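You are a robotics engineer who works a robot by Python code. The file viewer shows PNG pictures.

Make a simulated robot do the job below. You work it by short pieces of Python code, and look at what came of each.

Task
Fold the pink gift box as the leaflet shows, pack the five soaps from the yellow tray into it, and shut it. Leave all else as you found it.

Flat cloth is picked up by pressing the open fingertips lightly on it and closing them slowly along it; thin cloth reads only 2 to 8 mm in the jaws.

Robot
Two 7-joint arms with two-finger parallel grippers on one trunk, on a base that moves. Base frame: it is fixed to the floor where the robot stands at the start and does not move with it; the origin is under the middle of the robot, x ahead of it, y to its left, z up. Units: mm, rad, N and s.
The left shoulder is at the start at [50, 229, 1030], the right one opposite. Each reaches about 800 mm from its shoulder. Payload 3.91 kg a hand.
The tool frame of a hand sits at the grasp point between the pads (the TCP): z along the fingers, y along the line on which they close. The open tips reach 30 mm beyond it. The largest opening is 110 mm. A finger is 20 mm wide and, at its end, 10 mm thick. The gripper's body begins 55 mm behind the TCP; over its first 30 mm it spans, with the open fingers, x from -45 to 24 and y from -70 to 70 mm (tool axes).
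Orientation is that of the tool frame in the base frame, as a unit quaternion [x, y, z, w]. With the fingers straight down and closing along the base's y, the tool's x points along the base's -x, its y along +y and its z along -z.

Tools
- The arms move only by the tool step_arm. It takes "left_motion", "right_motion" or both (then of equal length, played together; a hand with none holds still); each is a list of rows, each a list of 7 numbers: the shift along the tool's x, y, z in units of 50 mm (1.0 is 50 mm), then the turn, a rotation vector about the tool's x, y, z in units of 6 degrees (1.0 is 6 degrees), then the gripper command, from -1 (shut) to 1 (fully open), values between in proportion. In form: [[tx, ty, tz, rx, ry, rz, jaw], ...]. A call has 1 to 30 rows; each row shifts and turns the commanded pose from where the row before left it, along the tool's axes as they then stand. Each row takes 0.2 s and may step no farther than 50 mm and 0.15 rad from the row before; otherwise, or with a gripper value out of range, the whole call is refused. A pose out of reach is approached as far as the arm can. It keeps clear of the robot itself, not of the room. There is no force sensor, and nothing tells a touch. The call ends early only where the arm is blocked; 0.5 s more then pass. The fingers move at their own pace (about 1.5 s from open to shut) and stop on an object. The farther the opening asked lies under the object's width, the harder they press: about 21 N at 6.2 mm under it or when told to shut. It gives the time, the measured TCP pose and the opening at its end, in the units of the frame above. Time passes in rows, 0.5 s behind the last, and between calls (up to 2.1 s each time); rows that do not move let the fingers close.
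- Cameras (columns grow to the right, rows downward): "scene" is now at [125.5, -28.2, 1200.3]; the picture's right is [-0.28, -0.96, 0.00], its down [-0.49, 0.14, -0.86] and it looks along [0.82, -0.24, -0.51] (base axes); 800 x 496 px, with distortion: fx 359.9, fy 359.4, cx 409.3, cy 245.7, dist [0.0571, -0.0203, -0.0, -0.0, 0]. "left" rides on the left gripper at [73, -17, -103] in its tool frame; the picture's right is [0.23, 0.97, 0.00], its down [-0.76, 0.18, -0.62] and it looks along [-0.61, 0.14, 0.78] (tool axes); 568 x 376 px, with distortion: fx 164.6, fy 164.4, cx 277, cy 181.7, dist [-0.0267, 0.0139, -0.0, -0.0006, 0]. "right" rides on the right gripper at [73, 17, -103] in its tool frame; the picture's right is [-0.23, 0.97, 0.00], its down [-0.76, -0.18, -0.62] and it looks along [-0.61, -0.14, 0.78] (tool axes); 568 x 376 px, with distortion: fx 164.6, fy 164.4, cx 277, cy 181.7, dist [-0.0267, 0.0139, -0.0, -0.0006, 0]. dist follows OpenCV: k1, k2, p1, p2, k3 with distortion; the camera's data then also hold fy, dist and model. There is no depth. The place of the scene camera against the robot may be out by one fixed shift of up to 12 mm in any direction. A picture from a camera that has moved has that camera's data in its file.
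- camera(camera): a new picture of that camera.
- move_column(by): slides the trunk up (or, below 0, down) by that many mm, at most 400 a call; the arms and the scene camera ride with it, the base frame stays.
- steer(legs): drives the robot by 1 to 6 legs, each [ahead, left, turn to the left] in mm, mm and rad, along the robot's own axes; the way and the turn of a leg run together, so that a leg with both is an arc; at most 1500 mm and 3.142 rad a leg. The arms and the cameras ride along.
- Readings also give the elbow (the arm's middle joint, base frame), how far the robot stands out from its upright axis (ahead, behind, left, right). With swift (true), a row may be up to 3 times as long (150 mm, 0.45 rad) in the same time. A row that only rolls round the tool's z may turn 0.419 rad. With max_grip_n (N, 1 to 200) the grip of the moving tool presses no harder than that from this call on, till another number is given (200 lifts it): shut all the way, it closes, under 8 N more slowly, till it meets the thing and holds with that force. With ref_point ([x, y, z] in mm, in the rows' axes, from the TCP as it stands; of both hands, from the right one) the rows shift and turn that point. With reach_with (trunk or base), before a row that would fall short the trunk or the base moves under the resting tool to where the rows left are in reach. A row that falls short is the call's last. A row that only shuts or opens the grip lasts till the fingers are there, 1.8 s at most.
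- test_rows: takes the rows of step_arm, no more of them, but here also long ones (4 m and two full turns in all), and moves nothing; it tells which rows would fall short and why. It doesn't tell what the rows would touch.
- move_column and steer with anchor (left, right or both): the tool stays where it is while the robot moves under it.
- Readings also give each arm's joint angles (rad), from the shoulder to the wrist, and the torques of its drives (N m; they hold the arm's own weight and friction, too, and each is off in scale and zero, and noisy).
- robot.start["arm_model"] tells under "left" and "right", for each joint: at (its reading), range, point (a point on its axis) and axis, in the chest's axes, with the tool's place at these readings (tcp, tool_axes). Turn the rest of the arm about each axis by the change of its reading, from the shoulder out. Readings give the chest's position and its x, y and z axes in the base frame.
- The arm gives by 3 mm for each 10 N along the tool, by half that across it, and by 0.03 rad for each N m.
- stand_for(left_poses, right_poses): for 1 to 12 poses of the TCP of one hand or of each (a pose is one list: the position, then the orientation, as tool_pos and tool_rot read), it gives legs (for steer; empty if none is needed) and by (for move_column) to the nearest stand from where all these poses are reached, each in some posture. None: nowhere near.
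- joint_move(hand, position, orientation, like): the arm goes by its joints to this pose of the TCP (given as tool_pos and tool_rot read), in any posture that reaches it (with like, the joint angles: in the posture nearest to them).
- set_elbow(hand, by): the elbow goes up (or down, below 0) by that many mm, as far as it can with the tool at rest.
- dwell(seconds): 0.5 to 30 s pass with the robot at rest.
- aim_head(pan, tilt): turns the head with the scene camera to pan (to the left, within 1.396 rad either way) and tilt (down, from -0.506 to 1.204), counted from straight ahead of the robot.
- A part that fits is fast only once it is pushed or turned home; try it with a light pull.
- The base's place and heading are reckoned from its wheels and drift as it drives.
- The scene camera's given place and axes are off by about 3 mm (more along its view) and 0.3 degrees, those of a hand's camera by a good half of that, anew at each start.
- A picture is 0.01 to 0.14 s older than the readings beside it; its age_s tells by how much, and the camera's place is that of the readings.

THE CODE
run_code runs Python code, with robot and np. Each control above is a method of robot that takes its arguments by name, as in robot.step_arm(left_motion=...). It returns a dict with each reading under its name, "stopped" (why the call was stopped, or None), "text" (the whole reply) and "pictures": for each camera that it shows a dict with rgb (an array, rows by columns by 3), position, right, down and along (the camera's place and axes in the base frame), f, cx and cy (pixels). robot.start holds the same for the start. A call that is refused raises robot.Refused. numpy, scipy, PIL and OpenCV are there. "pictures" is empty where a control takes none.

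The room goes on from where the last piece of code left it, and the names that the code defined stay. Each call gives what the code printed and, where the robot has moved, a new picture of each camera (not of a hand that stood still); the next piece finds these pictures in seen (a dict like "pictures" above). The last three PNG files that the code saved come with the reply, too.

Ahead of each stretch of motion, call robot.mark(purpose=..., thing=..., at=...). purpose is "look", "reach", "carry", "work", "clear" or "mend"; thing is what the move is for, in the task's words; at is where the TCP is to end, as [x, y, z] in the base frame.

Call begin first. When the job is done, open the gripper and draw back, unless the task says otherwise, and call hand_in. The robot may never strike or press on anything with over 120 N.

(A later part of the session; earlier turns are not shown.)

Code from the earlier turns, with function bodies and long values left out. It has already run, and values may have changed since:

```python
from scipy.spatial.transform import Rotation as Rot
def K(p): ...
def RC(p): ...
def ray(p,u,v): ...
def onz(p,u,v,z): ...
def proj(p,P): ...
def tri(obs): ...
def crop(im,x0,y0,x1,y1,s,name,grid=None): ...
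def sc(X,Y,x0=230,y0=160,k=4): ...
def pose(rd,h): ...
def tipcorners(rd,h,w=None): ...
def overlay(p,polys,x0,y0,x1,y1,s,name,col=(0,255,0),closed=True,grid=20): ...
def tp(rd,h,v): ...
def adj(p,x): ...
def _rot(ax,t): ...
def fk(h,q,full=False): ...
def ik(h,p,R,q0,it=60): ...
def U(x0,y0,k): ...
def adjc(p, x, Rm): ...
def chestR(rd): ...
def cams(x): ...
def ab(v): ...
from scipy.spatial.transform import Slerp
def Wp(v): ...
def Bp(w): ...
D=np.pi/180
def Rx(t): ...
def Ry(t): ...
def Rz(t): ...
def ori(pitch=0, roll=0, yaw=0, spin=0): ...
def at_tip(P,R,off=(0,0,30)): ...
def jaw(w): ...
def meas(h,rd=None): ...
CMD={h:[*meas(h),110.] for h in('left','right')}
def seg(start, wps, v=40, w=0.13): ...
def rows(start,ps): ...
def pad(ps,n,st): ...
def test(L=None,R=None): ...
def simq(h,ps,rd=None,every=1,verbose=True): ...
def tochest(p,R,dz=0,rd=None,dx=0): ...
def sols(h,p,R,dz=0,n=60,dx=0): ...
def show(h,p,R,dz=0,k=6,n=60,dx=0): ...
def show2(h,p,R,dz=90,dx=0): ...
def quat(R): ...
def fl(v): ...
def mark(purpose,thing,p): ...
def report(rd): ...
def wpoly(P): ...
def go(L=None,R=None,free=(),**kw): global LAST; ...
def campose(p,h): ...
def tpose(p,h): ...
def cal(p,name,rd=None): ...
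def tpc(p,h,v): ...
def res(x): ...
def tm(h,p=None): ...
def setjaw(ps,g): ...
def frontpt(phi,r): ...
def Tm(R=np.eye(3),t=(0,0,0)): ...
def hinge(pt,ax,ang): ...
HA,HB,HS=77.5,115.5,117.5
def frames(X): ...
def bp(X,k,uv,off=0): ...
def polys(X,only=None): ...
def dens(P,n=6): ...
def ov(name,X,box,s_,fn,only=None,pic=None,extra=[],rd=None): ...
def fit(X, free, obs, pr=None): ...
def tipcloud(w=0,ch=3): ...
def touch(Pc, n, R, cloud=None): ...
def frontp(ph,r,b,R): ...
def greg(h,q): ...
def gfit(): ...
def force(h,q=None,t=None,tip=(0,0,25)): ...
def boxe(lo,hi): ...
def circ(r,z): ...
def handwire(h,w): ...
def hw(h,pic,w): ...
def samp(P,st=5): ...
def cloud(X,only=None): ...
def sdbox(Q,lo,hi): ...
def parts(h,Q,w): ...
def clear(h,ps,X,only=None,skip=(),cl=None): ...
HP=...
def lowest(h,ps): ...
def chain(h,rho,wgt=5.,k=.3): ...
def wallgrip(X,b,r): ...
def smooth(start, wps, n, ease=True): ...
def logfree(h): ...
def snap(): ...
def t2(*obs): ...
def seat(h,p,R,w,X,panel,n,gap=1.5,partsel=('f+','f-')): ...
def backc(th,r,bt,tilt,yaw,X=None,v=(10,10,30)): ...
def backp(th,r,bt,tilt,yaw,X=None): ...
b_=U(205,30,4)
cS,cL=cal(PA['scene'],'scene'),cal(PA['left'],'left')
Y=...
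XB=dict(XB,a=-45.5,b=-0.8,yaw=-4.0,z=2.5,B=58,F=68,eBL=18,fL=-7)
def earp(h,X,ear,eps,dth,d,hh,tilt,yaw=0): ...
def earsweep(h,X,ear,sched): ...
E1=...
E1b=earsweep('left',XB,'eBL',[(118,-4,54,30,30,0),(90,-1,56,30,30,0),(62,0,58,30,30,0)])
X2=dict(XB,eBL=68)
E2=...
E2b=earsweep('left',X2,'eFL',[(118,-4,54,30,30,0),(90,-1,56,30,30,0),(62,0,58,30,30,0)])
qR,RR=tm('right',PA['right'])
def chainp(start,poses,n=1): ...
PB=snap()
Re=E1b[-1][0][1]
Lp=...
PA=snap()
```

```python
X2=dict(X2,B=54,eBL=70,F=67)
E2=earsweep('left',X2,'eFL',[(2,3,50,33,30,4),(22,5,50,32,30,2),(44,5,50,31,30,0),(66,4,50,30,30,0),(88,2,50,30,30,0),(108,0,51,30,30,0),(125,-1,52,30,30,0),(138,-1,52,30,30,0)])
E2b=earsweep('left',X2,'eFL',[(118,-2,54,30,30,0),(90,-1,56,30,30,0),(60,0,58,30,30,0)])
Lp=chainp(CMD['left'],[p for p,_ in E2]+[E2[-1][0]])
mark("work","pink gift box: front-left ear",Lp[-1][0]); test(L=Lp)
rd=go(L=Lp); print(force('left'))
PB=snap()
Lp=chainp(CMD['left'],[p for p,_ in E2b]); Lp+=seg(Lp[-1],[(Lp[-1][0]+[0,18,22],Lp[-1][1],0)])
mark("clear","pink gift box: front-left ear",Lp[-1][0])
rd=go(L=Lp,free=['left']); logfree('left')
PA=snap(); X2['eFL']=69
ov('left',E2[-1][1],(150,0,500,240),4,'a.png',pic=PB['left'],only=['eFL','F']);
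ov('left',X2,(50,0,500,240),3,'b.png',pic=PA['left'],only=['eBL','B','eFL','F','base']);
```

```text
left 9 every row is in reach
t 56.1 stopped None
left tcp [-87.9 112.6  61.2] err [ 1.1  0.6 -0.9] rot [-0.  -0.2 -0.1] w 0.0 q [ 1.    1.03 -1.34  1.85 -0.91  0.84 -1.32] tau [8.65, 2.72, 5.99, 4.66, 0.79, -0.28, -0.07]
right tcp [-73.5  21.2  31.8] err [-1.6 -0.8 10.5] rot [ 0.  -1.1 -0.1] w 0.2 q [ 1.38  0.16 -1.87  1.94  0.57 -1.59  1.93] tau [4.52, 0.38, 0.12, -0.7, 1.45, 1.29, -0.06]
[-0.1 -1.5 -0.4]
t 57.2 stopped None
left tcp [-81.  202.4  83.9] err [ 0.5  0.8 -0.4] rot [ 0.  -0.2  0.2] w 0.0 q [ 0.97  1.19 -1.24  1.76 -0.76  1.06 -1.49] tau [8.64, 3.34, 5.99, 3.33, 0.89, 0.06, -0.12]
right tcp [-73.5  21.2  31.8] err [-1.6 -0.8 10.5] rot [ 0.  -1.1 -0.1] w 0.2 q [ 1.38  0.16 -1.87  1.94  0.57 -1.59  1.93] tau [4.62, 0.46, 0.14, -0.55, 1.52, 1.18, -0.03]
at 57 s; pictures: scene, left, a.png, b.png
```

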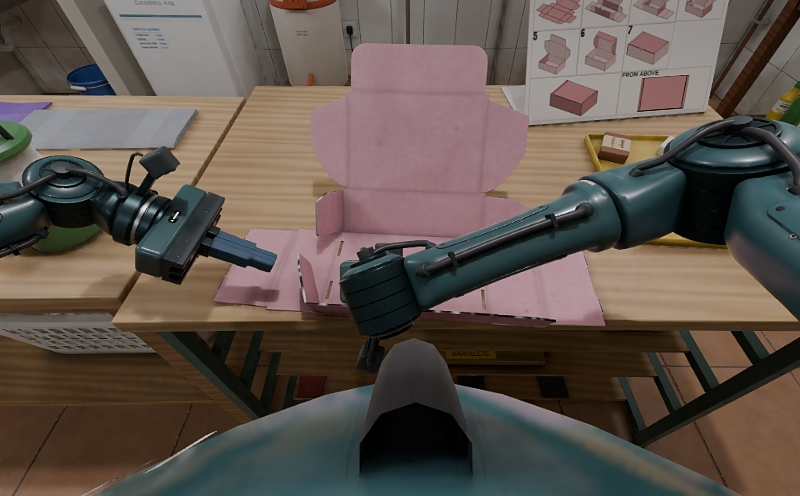

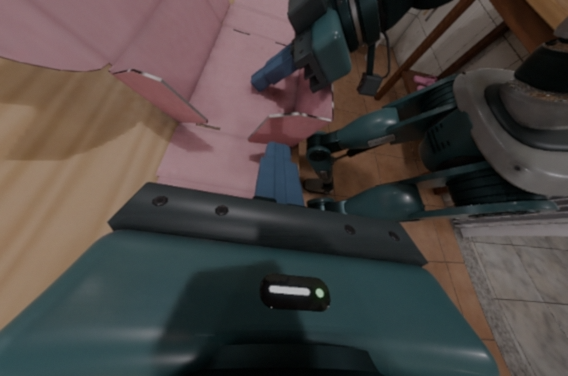

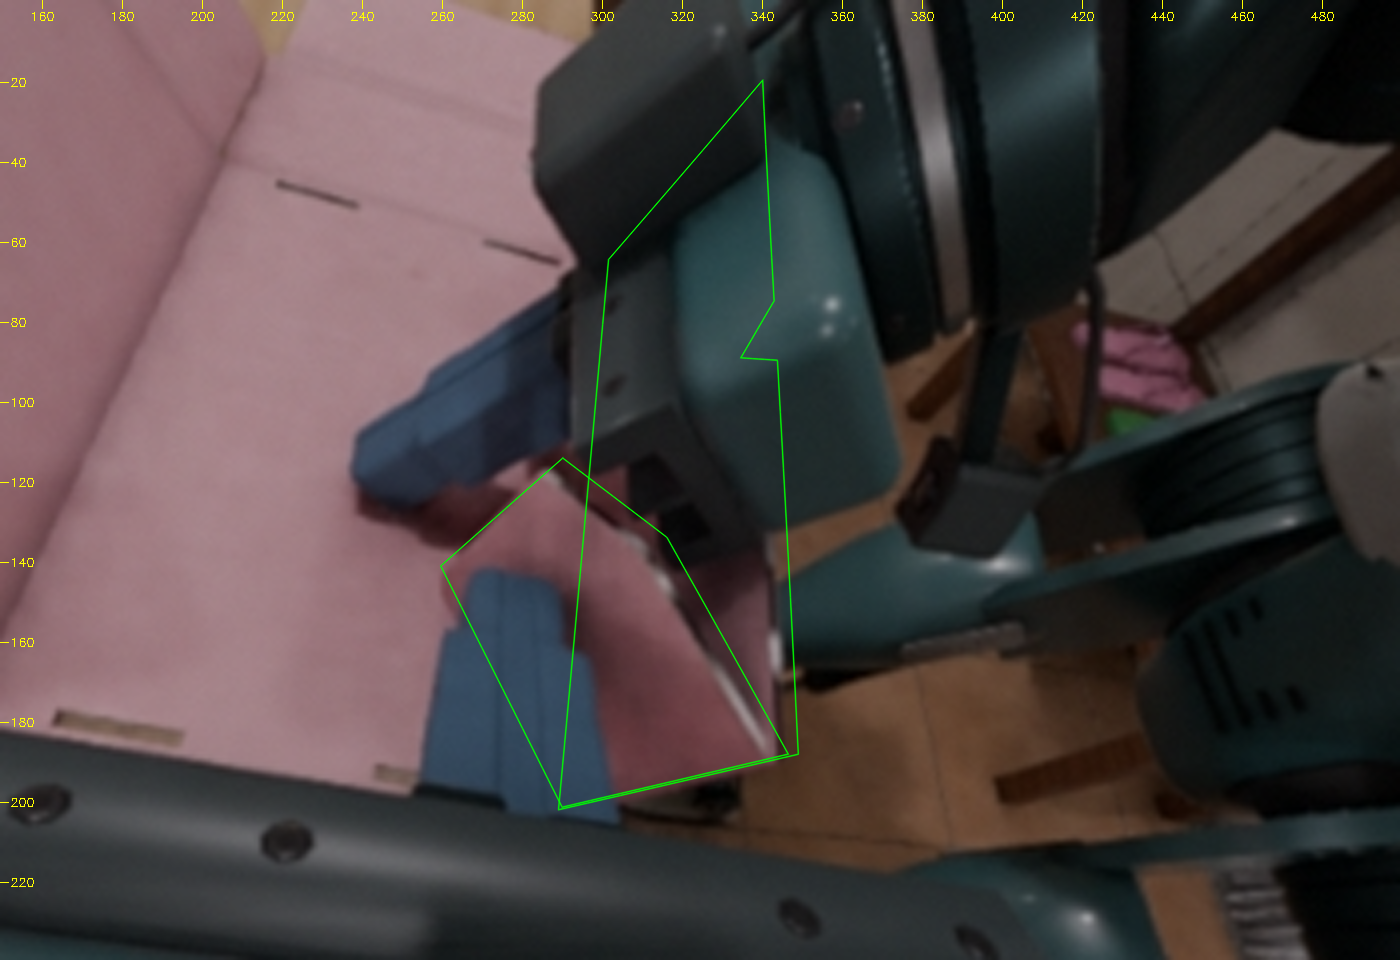

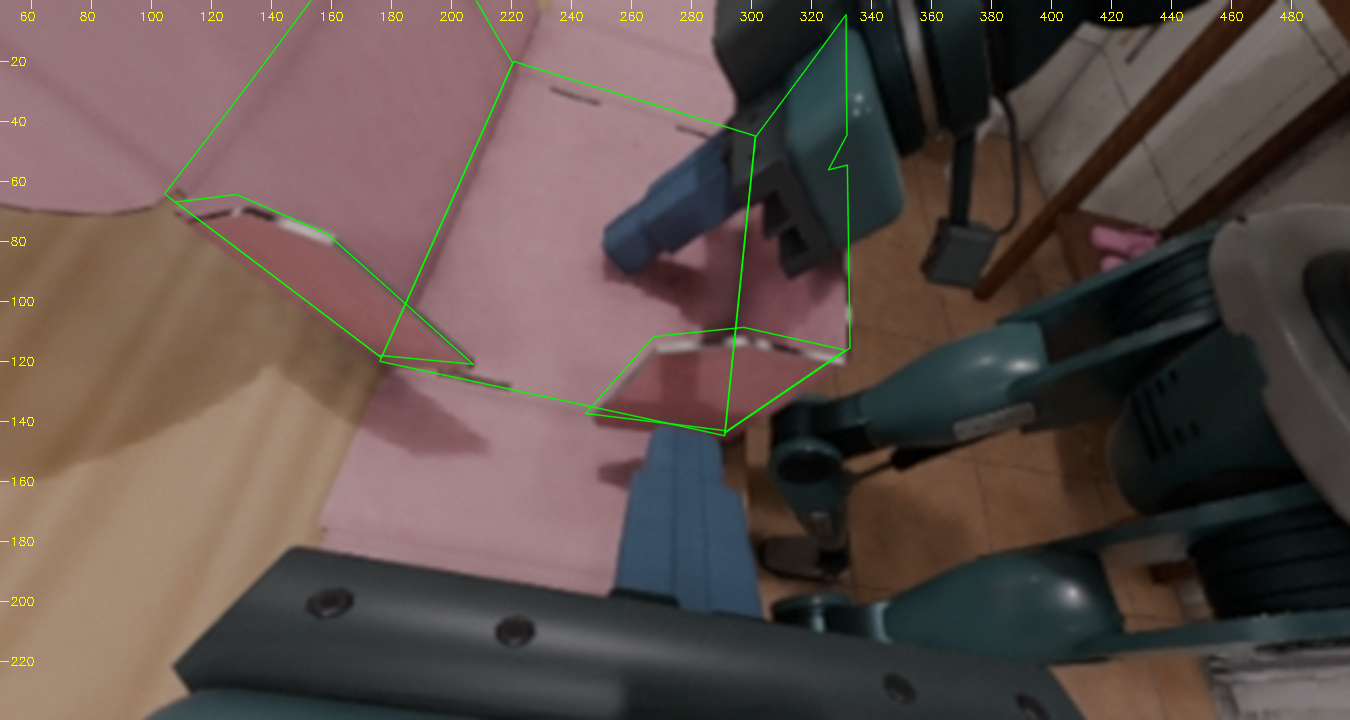

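```python
X2=dict(X2,b=0.3,F=68)
E3=earsweep('right',X2,'eFR',[(-14,0,50,34,30,-4),(2,0,50,33,30,-4),(22,0,50,32,30,-2),(44,0,50,31,30,0),(66,0,50,30,30,0),(88,0,50,30,30,0),(108,0,51,30,30,0),(126,0,52,30,30,0),(140,0,52,30,30,0)])
p0,Rr,_=CMD['right']; Re=E3[0][0][1]
sl=Slerp([0,1],Rot.from_matrix([Rr,Re])); S_=lambda t:sl(t).as_matrix()
Rp=smooth(CMD['right'],[(p0+[-3,0,22],Rr,0),(p0+[-12,-25,85],S_(.15),0),(np.array([-135,-140,125.]),S_(.6),0),(np.array([-188,-178,75.]),S_(.92),0),E3[0][0]],17)
pg,Rg=wallgrip(dict(X2,z=1.5),35,28); pre=pg-Rg[:,2]*60
pl,Rl_,_=CMD['left']; sl2=Slerp([0,1],Rot.from_matrix([Rl_,Rg]))
Lp=[tuple(CMD['left'])]*5+smooth(CMD['left'],[(np.array([-110,150,135.]),sl2(.5).as_matrix(),20),(pre+[0,6,0],sl2(.97).as_matrix(),36),(pg,Rg,36)],14)
def handpts(h,ps):
    p,R,w=ps; sg=-1 if h=='left' else 1
    P=np.vstack([HP,[[0,s_*(w/2+8),z] for s_ in(1,-1) for z in(28,0,-30)]]); S2=np.array([[79,18*sg,-111],[0,0,-135],[0,0,-190]])
    return np.vstack([P,S2])@R.T+p,np.r_[np.full(len(P),2.),23,40,55]
def hh(l,r):
    P,ra=handpts('left',l); o=parts('right',(P-r[0])@r[1],r[2]); d1=min((v-ra).min() for v in o.values())
    P,ra=handpts('right',r); o=parts('left',(P-l[0])@l[1],l[2]); return round(min(d1,min((v-ra).min() for v in o.values())))
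n=max(len(Lp),len(Rp)); Lp,Rp=pad(Lp,n,0),pad(Rp,n,0)
print(n,[hh(l_,r_) for l_,r_ in zip(Lp,Rp)])
print([clear('right',p,X2)[0] for p in Rp]); print([clear('left',p,X2)[0] for p in Lp])
test(Lp,Rp); _=simq('right',Rp+[p for p,_ in E3],every=5); _=simq('left',Lp,every=6)
```

```text
21 [97, 111, 134, 153, 176, 193, 211, 229, 235, 224, 204, 179, 156, 141, 134, 137, 142, 140, 138, 146, 150]
[(21.7, 'body', 'F'), (42.4, 'body', 'F'), (60.0, 'body', 'F'), (61.5, 'f-', 'F'), (58.0, 'f-', 'F'), (54.1, 'f-', 'F'), (47.9, 'f-', 'F'), (42.0, 'f-', 'F'), (37.1, 'f-', 'F'), (34.7, 'f-', 'F'), (32.6, 'f-', 'eFR'), (24.3, 'f-', 'eFR'), (18.5, 'f-', 'eFR'), (14.5, 'f+', 'eFR'), (9.5, 'f+', 'eFR'), (12.4, 'f+', 'eFR'), (16.0, 'f+', 'eFR'), (16.1, 'f+', 'eFR'), (15.0, 'f+', 'eFR'), (17.2, 'f+', 'eFR'), (19.5, 'f+', 'eFR')]
[(26.4, 'f-', 'eFL'), (26.4, 'f-', 'eFL'), (26.4, 'f-', 'eFL'), (26.4, 'f-', 'eFL'), (26.4, 'f-', 'eFL'), (25.5, 'f-', 'eFL'), (27.4, 'f-', 'eFL'), (28.8, 'f-', 'eFL'), (28.2, 'f+', 'eFL'), (26.5, 'f-', 'eFL'), (26.6, 'f-', 'eFL'), (25.6, 'f+', 'F'), (24.0, 'f+', 'F'), (24.6, 'f+', 'F'), (23.2, 'f-', 'F'), (16.5, 'f-', 'F'), (16.0, 'f-', 'F'), (16.7, 'f-', 'F'), (17.6, 'f-', 'F'), (17.6, 'f-', 'F'), (17.6, 'f-', 'F')]
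left 21 left hand would fall short: row 14, 15, 16, 17, 18, 19 (row 14: the arm would meet the other arm; short by 11.0 mm and 0.052 rad; the last pose is in reach with the trunk moved by -150.0 mm; with reach_with the robot looks for a place from which the rows are in reach)
right 21 every row is in reach
0 [ 1.41  0.18 -1.8   1.98  0.66 -1.61  1.92] 0.0 elbow [ 354. -266.  -54.] wrist [ 294.   24. -108.]
5 [ 1.34  0.59 -1.4   2.2   1.08 -1.51  2.1 ] 0.0 elbow [ 313. -384.  -58.] wrist [326. -87. -18.]
10 [ 1.1   1.14 -1.15  2.33  1.54 -1.13  2.15] 0.0 elbow [ 183. -503.  -58.] wrist [ 327. -242.  -26.]
15 [ 0.81  1.46 -1.2   2.34  1.95 -0.68  1.96] 0.0 elbow [  93. -535.  -31.] wrist [ 289. -318. -102.]
20 [ 0.63  1.41 -1.28  2.21  2.26 -0.49  1.68] 0.0 elbow [  95. -532.  -52.] wrist [ 278. -331. -181.]
25 [ 0.81  1.22 -1.21  1.98  2.24 -0.75  1.82] 0.0 elbow [ 145. -514.  -80.] wrist [ 371. -328. -154.]
29 [ 0.9   1.06 -1.29  2.01  2.03 -0.65  2.07] 0.0 elbow [ 185. -490. -100.] wrist [ 375. -264. -154.]
0 [ 0.97  1.19 -1.24  1.76 -0.76  1.06 -1.49] 0.0 elbow [164. 509. -70.] wrist [ 423.  370. -131.]
6 [ 1.11  1.23 -1.27  1.95 -1.    1.   -1.2 ] 0.0 elbow [161. 515. -49.] wrist [402. 337. -75.]
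12 [ 1.44  0.76 -1.47  2.4  -1.94  1.42 -0.  ] 0.0 elbow [286. 429. -30.] wrist [287. 129.  -8.]
18 [ 1.39  0.45 -1.7   2.25 -2.21  1.58  0.18] 0.0 elbow [332. 346. -55.] wrist [279.  51. -78.]
20 [ 1.39  0.45 -1.7   2.25 -2.21  1.58  0.18] 0.0 elbow [332. 346. -55.] wrist [279.  51. -78.]
at 57 s; pictures: scene
```

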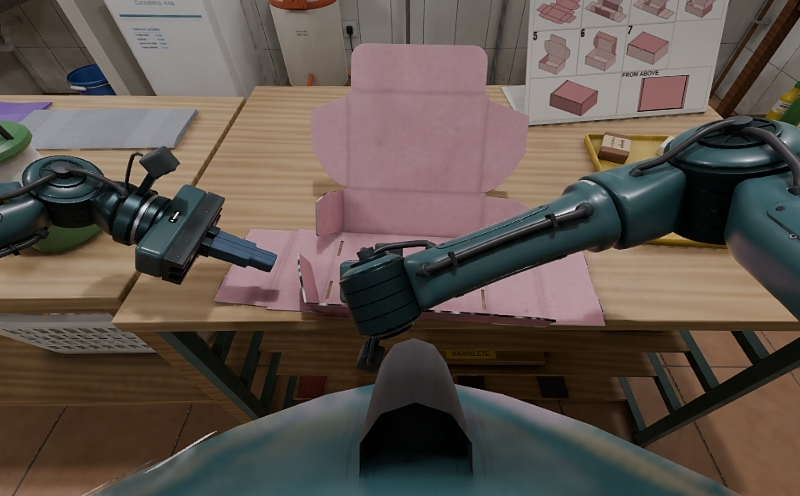

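```python
def test(L=None,R=None):
    n=max(len(L or []),len(R or [])); a={}
    idx=list(range(n)) if n<=30 else [int(round(i)) for i in np.linspace(0,n-1,30)]
    for h,ps in(('left',L),('right',R)):
        if ps: q=pad(ps,n,0); a[h+'_motion']=rows(CMD[h],[q[i] for i in idx])
    t=robot.test_rows(**a)['text']; print(n,t); return 'every row' in t and 'short' not in t
Rp=smooth(CMD['right'],[(p0+[-3,0,22],Rr,0),(p0+[-12,-25,88],S_(.15),0),(np.array([-140,-140,132.]),S_(.6),0),(np.array([-194,-178,80.]),S_(.92),0),E3[0][0]],17)
print(min(clear('right',p,X2)[0] for p in Rp))
if test(Lp,Rp):
    mark("reach","pink gift box: front wall and front-right ear",pg)
    rd=go(L=Lp,R=Rp,free=['left','right']); logfree('left'); logfree('right')
    PA=snap()
    ov('left',X2,(50,0,500,240),3,'a.png',pic=PA['left']);
    ov('right',X2,(50,0,500,240),3,'b.png',pic=PA['right']);
    ov('scene',X2,(205,30,625,340),3,'c.png',pic=PA['scene']);
```

```text
(18.5, 'f+', 'eFR')
21 every row is in reach
t 62.5 stopped None
left tcp [-142.2   42.8   54. ] err [-0.1  0.6 -1.3] rot [ 0.  -0.2 -0.1] w 35.4 q [ 1.39  0.46 -1.7   2.26 -2.22  1.58  0.18] tau [10.14, -0.83, 5.63, 4.0, -0.16, 0.14, -0.11]
right tcp [-190.8 -171.7   34.1] err [-1.7  0.9  0.8] rot [-0.1 -0.2 -0.1] w 0.2 q [ 0.63  1.41 -1.28  2.22  2.26 -0.48  1.68] tau [5.96, 6.69, 4.86, 2.99, 0.38, -0.06, -0.08]
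at 63 s; pictures: scene, right, left, a.png, b.png, c.png
```

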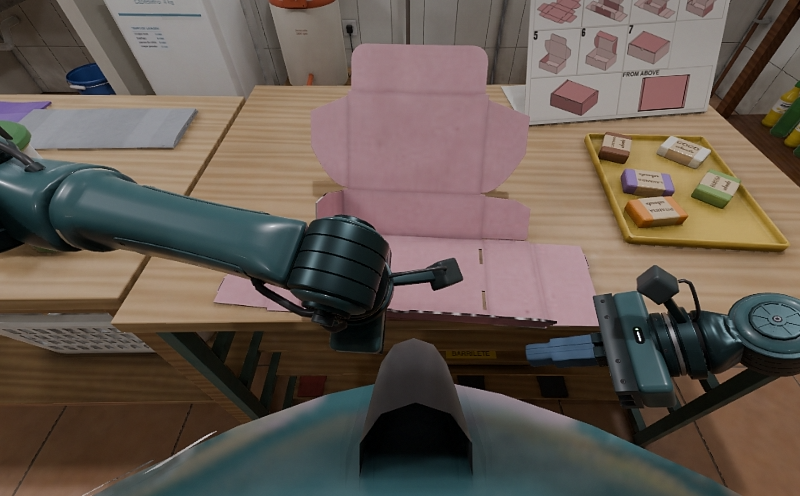

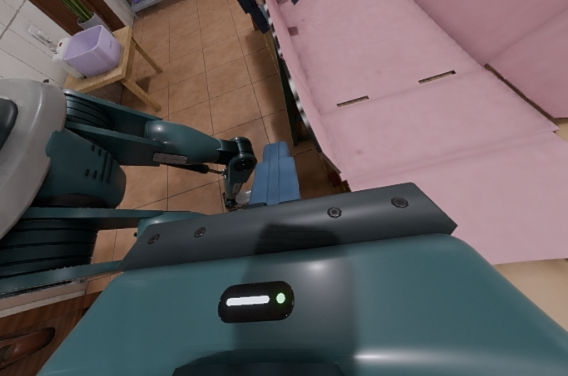

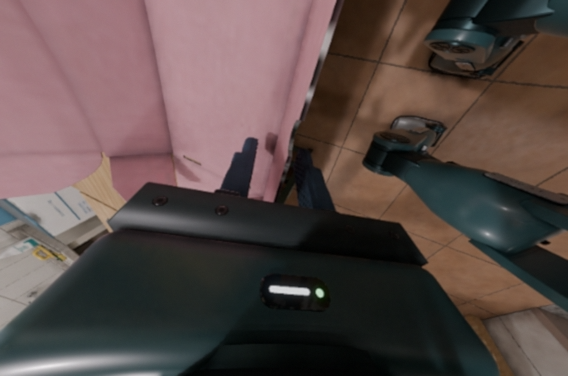

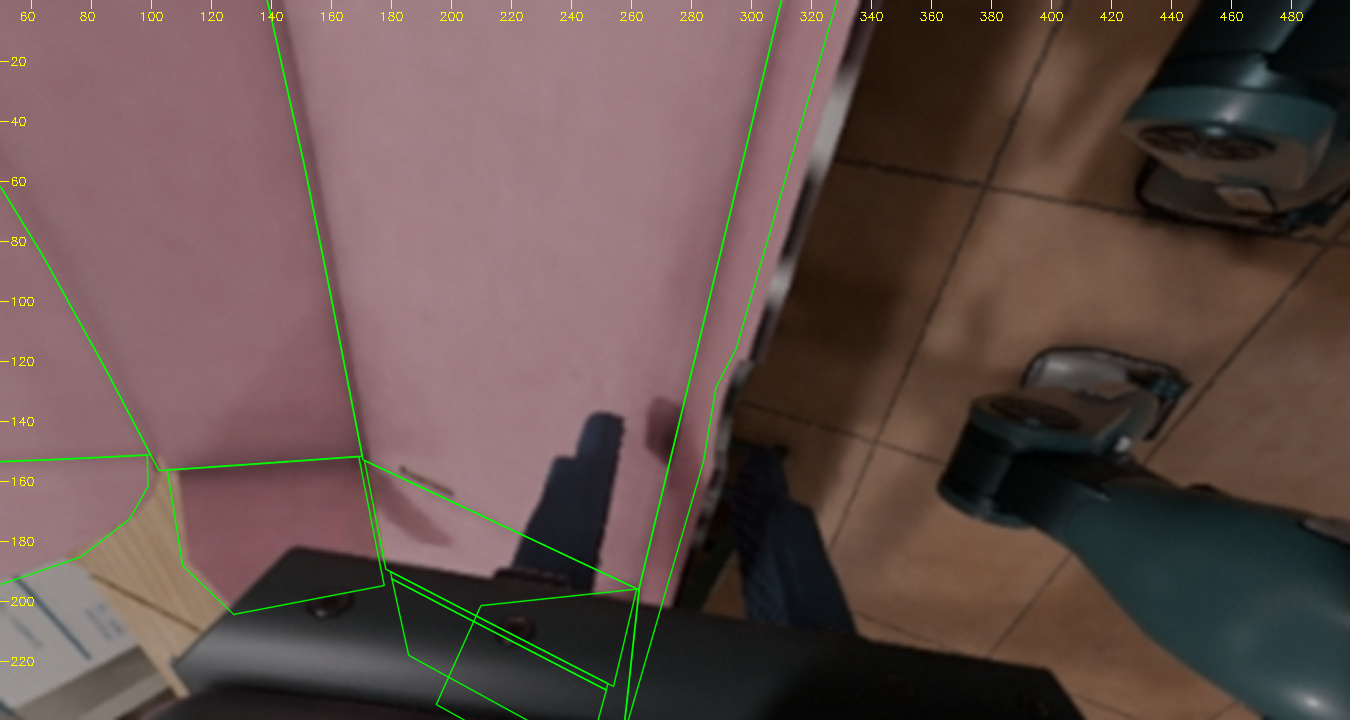

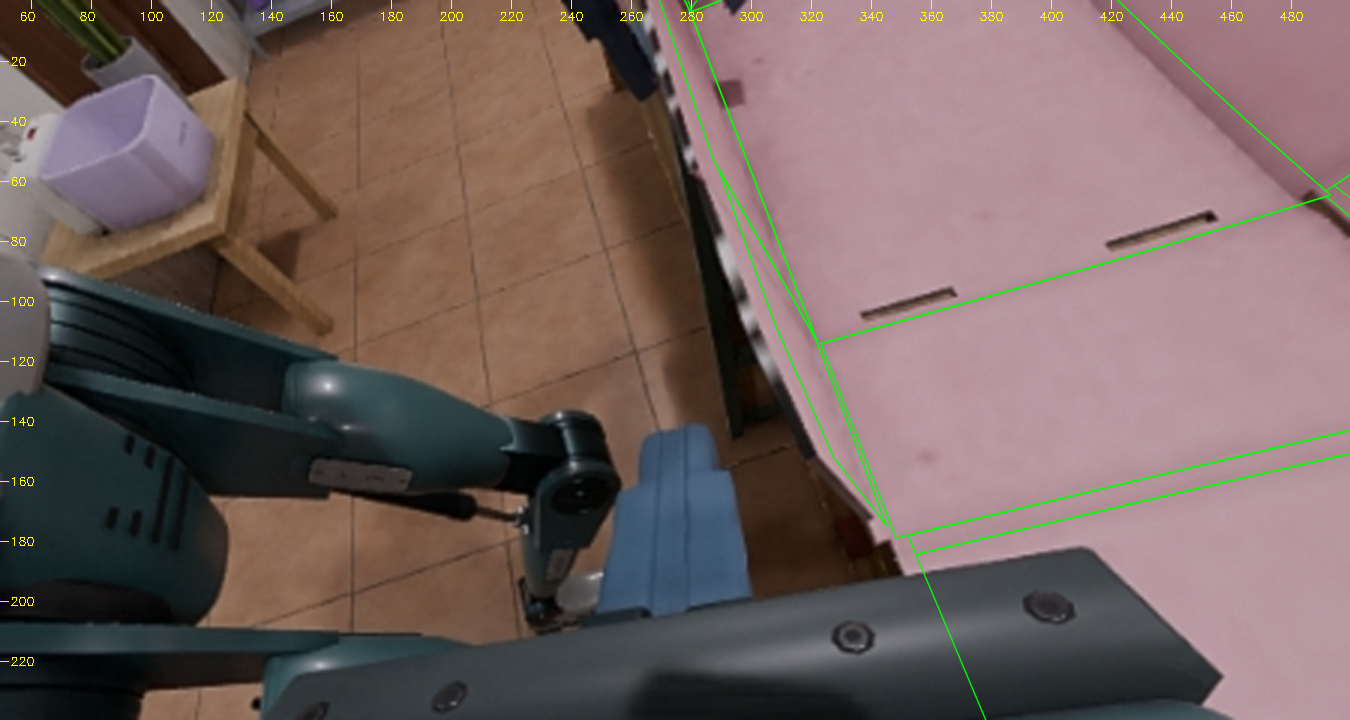

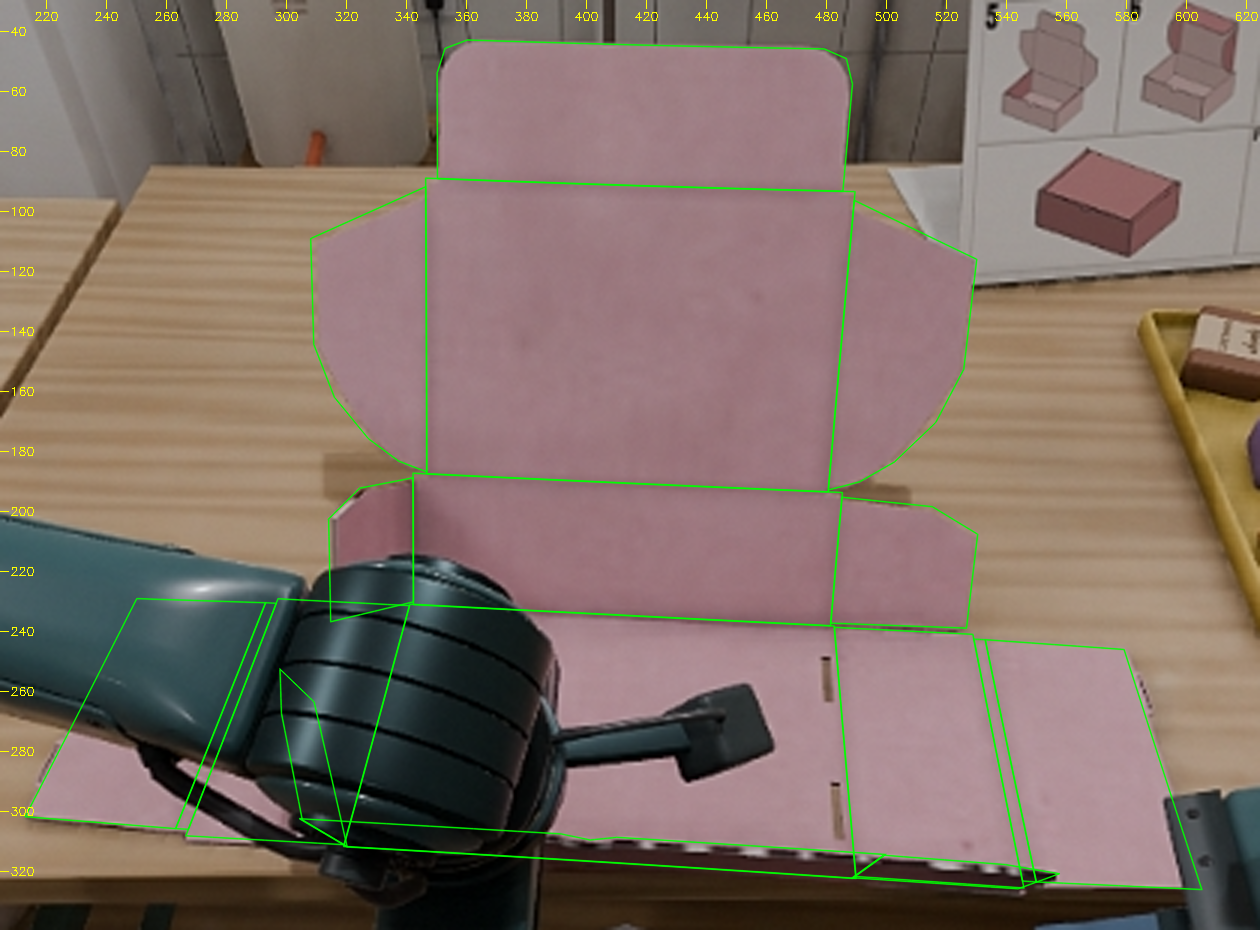

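```python
X3=dict(X2,a=-46.5,F=68)
E3=earsweep('right',X3,'eFR',[(2,0,50,33,30,-4),(22,0,50,32,30,-2),(44,0,50,31,30,0),(66,0,50,30,30,0),(88,0,50,30,30,0),(108,0,51,30,30,0),(126,0,52,30,30,0),(139,0,52,30,30,0)])
E3b=earsweep('right',X3,'eFR',[(118,0,54,30,30,0),(90,0,56,30,30,0),(60,0,58,30,30,0)])
X4=dict(X3,eFR=70)
E4=earsweep('right',X4,'eBR',[(-16,0,50,40,30,6),(4,4,50,38,30,4),(24,9,50,35,30,2),(44,8,50,32,30,0),(66,5,50,30,30,0),(88,1,50,30,30,0),(108,-2,51,30,30,0),(126,-4,52,30,30,0),(140,-5,53,30,30,0)])
E4b=earsweep('right',X4,'eBR',[(118,-3,54,30,30,0),(90,-1,56,30,30,0),(60,0,58,30,30,0)])
Lg=(pg+[-1.5,0,0],Rg,0)
print([hh(Lg,p) for p,_ in E3+E4]); print([[t for t in clear('right',p,Xe) if not(t[1][0]=='f' and t[2][0]=='e')][0] for p,Xe in E4],[lowest('right',p)['body'] for p,_ in E4])
mark("reach","pink gift box: front wall",pg)
rd=go(L=[(Lg[0],Rg,36),Lg])
Rp=chainp(CMD['right'],[p for p,_ in E3]+[E3[-1][0]]+[p for p,_ in E3b]); Re=E3b[-1][0][1]; i0=len(Rp)
Rp+=smooth(Rp[-1],[(np.array([-85,-208,62.]),Re,0),(np.array([0,-244,58.]),Re,0),(np.array([72,-236,48.]),E4[0][0][1],0),E4[0][0]],8,ease=False)
print([clear('right',p,X4)[0] for p in Rp[i0:]],[p[0].round() for p in Rp[i0:]])
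if test(R=Rp+[p for p,_ in E4]):
    mark("work","pink gift box: front-right ear",E3[-1][0][0])
    rd=go(R=Rp,free=['right']); logfree('right')
    PA=snap()
    ov('right',X4,(50,0,500,240),3,'b.png',pic=PA['right']);
    ov('scene',X4,(380,150,625,340),5,'c.png',pic=PA['scene']);
```

```text
[153, 150, 145, 138, 127, 113, 100, 91, 268, 252, 229, 209, 188, 168, 156, 150, 148]
[(33.0, 'body', 'iR'), (32.0, 'f-', 'oR'), (25.0, 'f-', 'oR'), (31.0, 'f+', 'oR'), (38.2, 'f+', 'oR'), (39.4, 'f+', 'B'), (37.7, 'f+', 'B'), (31.3, 'body', 'fR'), (23.2, 'body', 'fR')] [14, 30, 43, 49, 56, 63, 64, 62, 59]
t 63.4 stopped None
left tcp [-143.8   41.8   54.6] err [-0.3 -0.3 -0.7] rot [ 0.  -0.2 -0.1] w 2.8 q [ 1.39  0.45 -1.7   2.26 -2.22  1.58  0.19] tau [9.38, -0.9, 4.88, 3.77, -0.21, -0.01, -0.13]
right tcp [-190.7 -171.8   34.1] err [-1.7  0.8  0.8] rot [-0.1 -0.2 -0.1] w 0.2 q [ 0.63  1.41 -1.28  2.22  2.26 -0.48  1.68] tau [5.36, 6.19, 4.94, 2.85, 0.39, -0.06, -0.12]
[(35.8, 'f+', 'oR'), (35.4, 'f+', 'iR'), (34.0, 'f+', 'iR'), (31.9, 'f+', 'iR'), (17.3, 'f+', 'eBR'), (14.6, 'f-', 'eBR'), (21.0, 'f-', 'eBR'), (20.9, 'f-', 'eBR')] [array([ -89., -205.,   62.]), array([ -64., -223.,   62.]), array([ -33., -238.,   60.]), array([  -1., -244.,   58.]), array([  36., -242.,   55.]), array([  67., -238.,   50.]), array([  79., -223.,   40.]), array([  83., -189.,   22.])]
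29 every row is in reach
t 67.9 stopped None
left tcp [-143.8   42.6   54.5] err [-0.3  0.4 -0.8] rot [-0.  -0.2 -0. ] w 2.7 q [ 1.38  0.45 -1.71  2.26 -2.22  1.58  0.19] tau [9.5, -0.49, 5.42, 3.94, -0.33, -0.04, -0.14]
right tcp [  80.9 -192.2   23.8] err [-2.1 -3.3  2. ] rot [ 0.2 -0.1  0. ] w 0.2 q [ 1.08  0.6  -1.22  0.82  2.32 -1.32  1.44] tau [12.46, -0.04, 3.29, 2.51, 0.15, 0.29, -0.08]
at 68 s; pictures: scene, right, left, b.png, c.png
```

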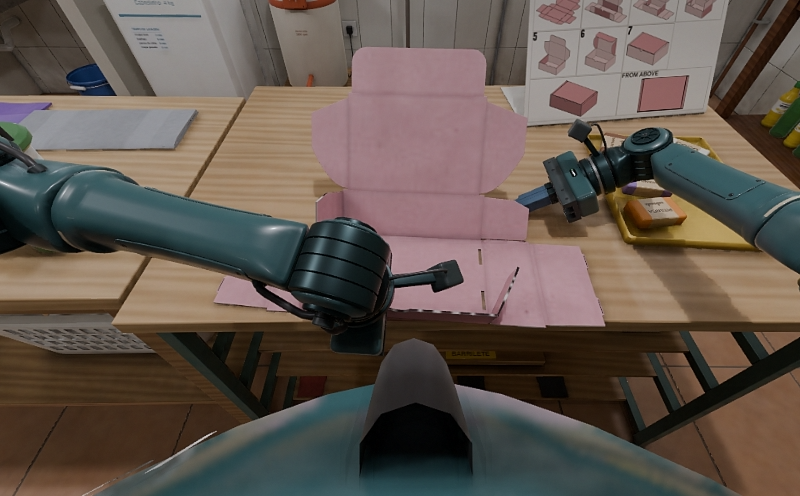

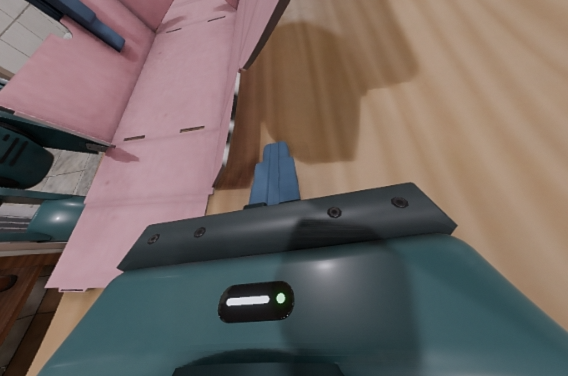

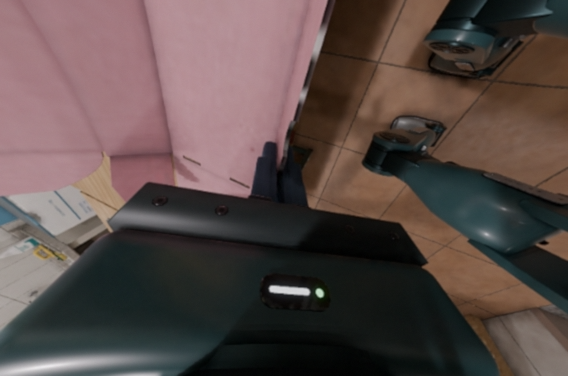

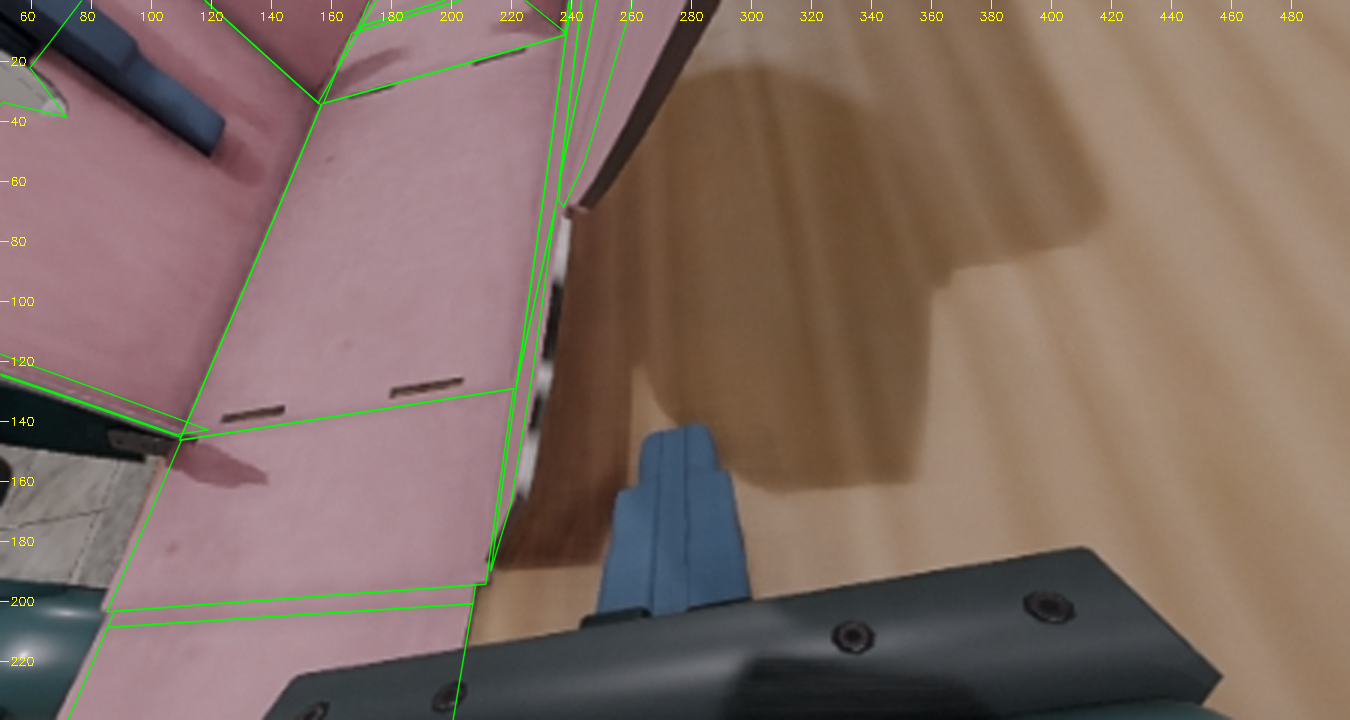

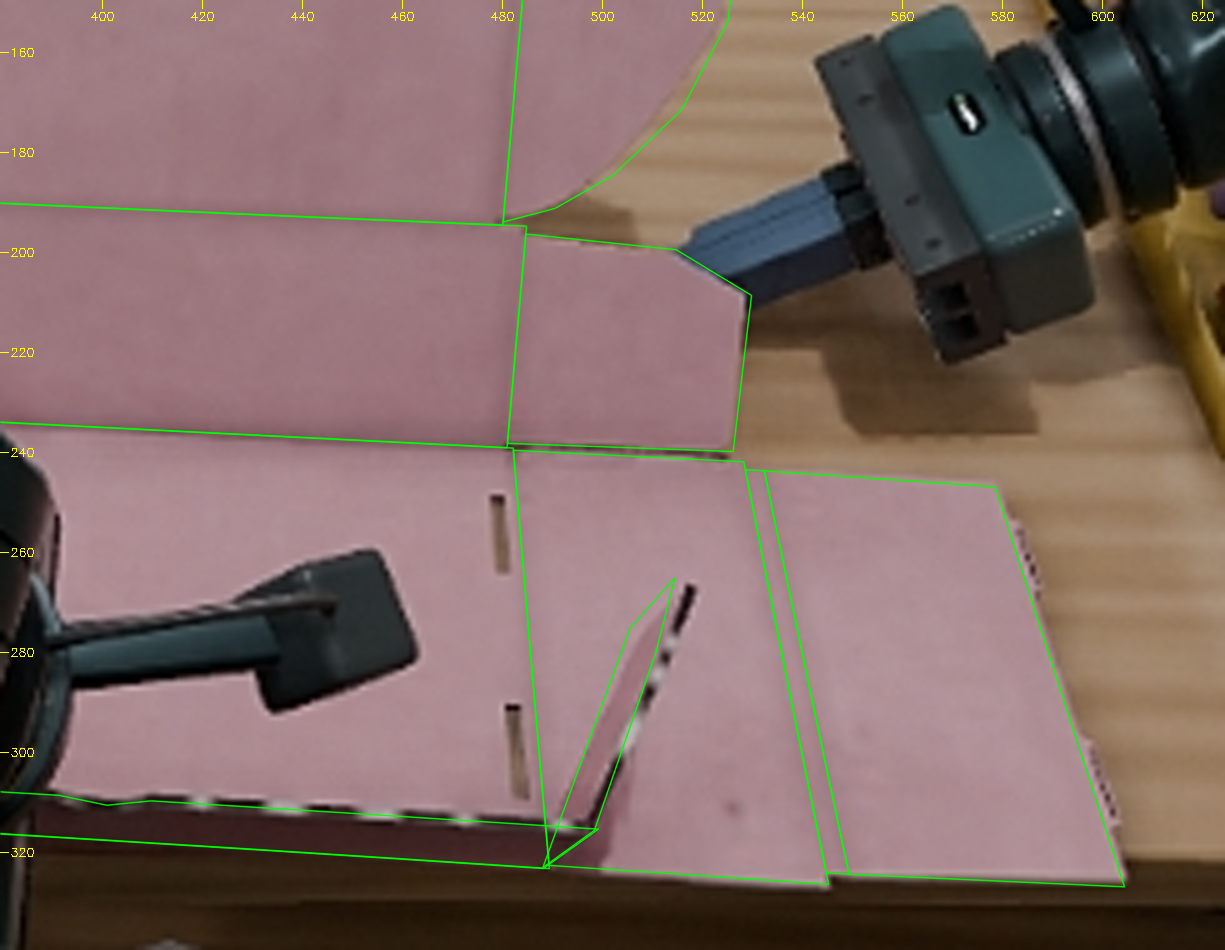

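```python
X4=dict(X4,B=52.5,eFR=66,a=-46)
E4=earsweep('right',X4,'eBR',[(4,4,50,38,30,4),(24,9,50,35,30,2),(44,9,50,32,30,0),(66,6,50,30,30,0),(88,3,50,30,30,0),(108,0,51,30,30,0),(127,-2,52,30,30,0),(143,-3,53,30,30,0)])
E4b=earsweep('right',X4,'eBR',[(120,-1,54,30,30,0),(90,0,56,30,30,0),(60,0,58,30,30,0)])
Rp=chainp(CMD['right'],[p for p,_ in E4]+[E4[-1][0]]+[p for p,_ in E4b])
mark("work","pink gift box: back-right ear",E4[-1][0][0])
rd=go(R=Rp)
X4['eBR']=69
GREL=np.linalg.inv(frames(dict(X4,z=1.5))['F'])@Tm(CMD['left'][1],CMD['left'][0])
def hold(X,panel='F',G=None):
    T=frames(X)[panel]@(GREL if G is None else G); return (T[:3,3],T[:3,:3],0)
X5=dict(X4,a=-40,b=15,yaw=0,z=1.5,F=70)
ro=7; X5r=dict(X5,roll=-ro,z=1.5+269*np.sin(ro*D),F=67)
Lp=smooth(CMD['left'],[hold(dict(X4,z=9,roll=-1.5)),hold(X5r)],12)
Rs=ori(roll=62); pS=at_tip([-40-25,15-244,27],Rs)
sl=Slerp([0,1],Rot.from_matrix([CMD['right'][1],Rs])); S_=lambda t:sl(t).as_matrix()
Rp=smooth(CMD['right'],[(np.array([-5,-245,95.]),S_(.3),0),(np.array([-45,-308,88.]),S_(.7),0),(pS+[0,-62,4],Rs,0)],13)
n=max(len(Lp),len(Rp)); Lp=[tuple(CMD['left'])]*(n-len(Lp))+Lp; print(n,[lowest('right',p) for p in Rp[::3]],[clear('right',p,X5r)[0] for p in Rp])
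if test(Lp,Rp):
    mark("reach","pink gift box: right side wall",Rp[-1][0])
    rd=go(L=Lp,R=Rp,free=['right']); logfree('right'); print(force('left'))
    PA=snap()
    ov('right',X5r,(50,0,568,300),3,'b.png',pic=PA['right']);
    ov('scene',X5r,(200,20,660,340),3,'c.png',pic=PA['scene']);
```

```text
t 70.8 stopped None
left tcp [-143.5   43.    54.4] err [ 0.1  0.9 -0.9] rot [-0.1 -0.2 -0. ] w 2.7 q [ 1.39  0.45 -1.7   2.26 -2.22  1.59  0.19] tau [9.42, -0.46, 5.31, 3.25, -0.27, -0.08, -0.19]
right tcp [   1.5 -185.9   68.2] err [-0.9 -0.3  0.4] rot [-0.2 -0.2  0.4] w 0.2 q [ 0.98  0.98 -1.19  1.53  2.29 -1.    1.75] tau [11.41, 4.22, 6.77, 2.02, 0.6, 0.11, -0.05]
15 [{'body': 67, 'cam': 179, 'wrist': 119, 'tip': np.float64(53.0)}, {'body': 79, 'cam': 194, 'wrist': 135, 'tip': np.float64(69.9)}, {'body': 65, 'cam': 177, 'wrist': 129, 'tip': np.float64(66.5)}, {'body': 52, 'cam': 146, 'wrist': 117, 'tip': np.float64(56.6)}, {'body': 30, 'cam': 107, 'wrist': 93, 'tip': np.float64(33.6)}] [(-3.6, 'f-', 'iR'), (2.1, 'f-', 'iR'), (5.0, 'f-', 'iR'), (4.7, 'f-', 'iR'), (2.6, 'f-', 'iR'), (7.0, 'f-', 'iR'), (18.5, 'f-', 'iR'), (26.6, 'f+', 'iR'), (29.8, 'f+', 'iR'), (29.9, 'f+', 'iR'), (30.7, 'f+', 'iR'), (33.3, 'f+', 'iR'), (37.0, 'f+', 'iR'), (40.7, 'f+', 'iR'), (43.8, 'f+', 'iR')]
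15 every row is in reach
t 74.0 stopped None
left tcp [-141.2   56.1   84.1] err [-0.  -0.1  1.1] rot [0.2 0.2 0. ] w 2.7 q [ 1.4   0.57 -1.62  2.34 -2.19  1.54  0.23] tau [9.73, -0.07, 5.3, 3.43, -0.26, -0.07, -0.03]
right tcp [ -65.6 -317.    44.6] err [-0.6  0.5 -0.5] rot [ 0.2 -0.1 -0.1] w 0.2 q [ 0.62  1.2  -0.89  1.44  2.42 -1.3  -0.15] tau [8.77, 8.54, 6.64, 1.84, 0.92, -0.2, -0.08]
[-0.2 -0.1  0.7]
at 74 s; pictures: scene, right, left, b.png, c.png
```

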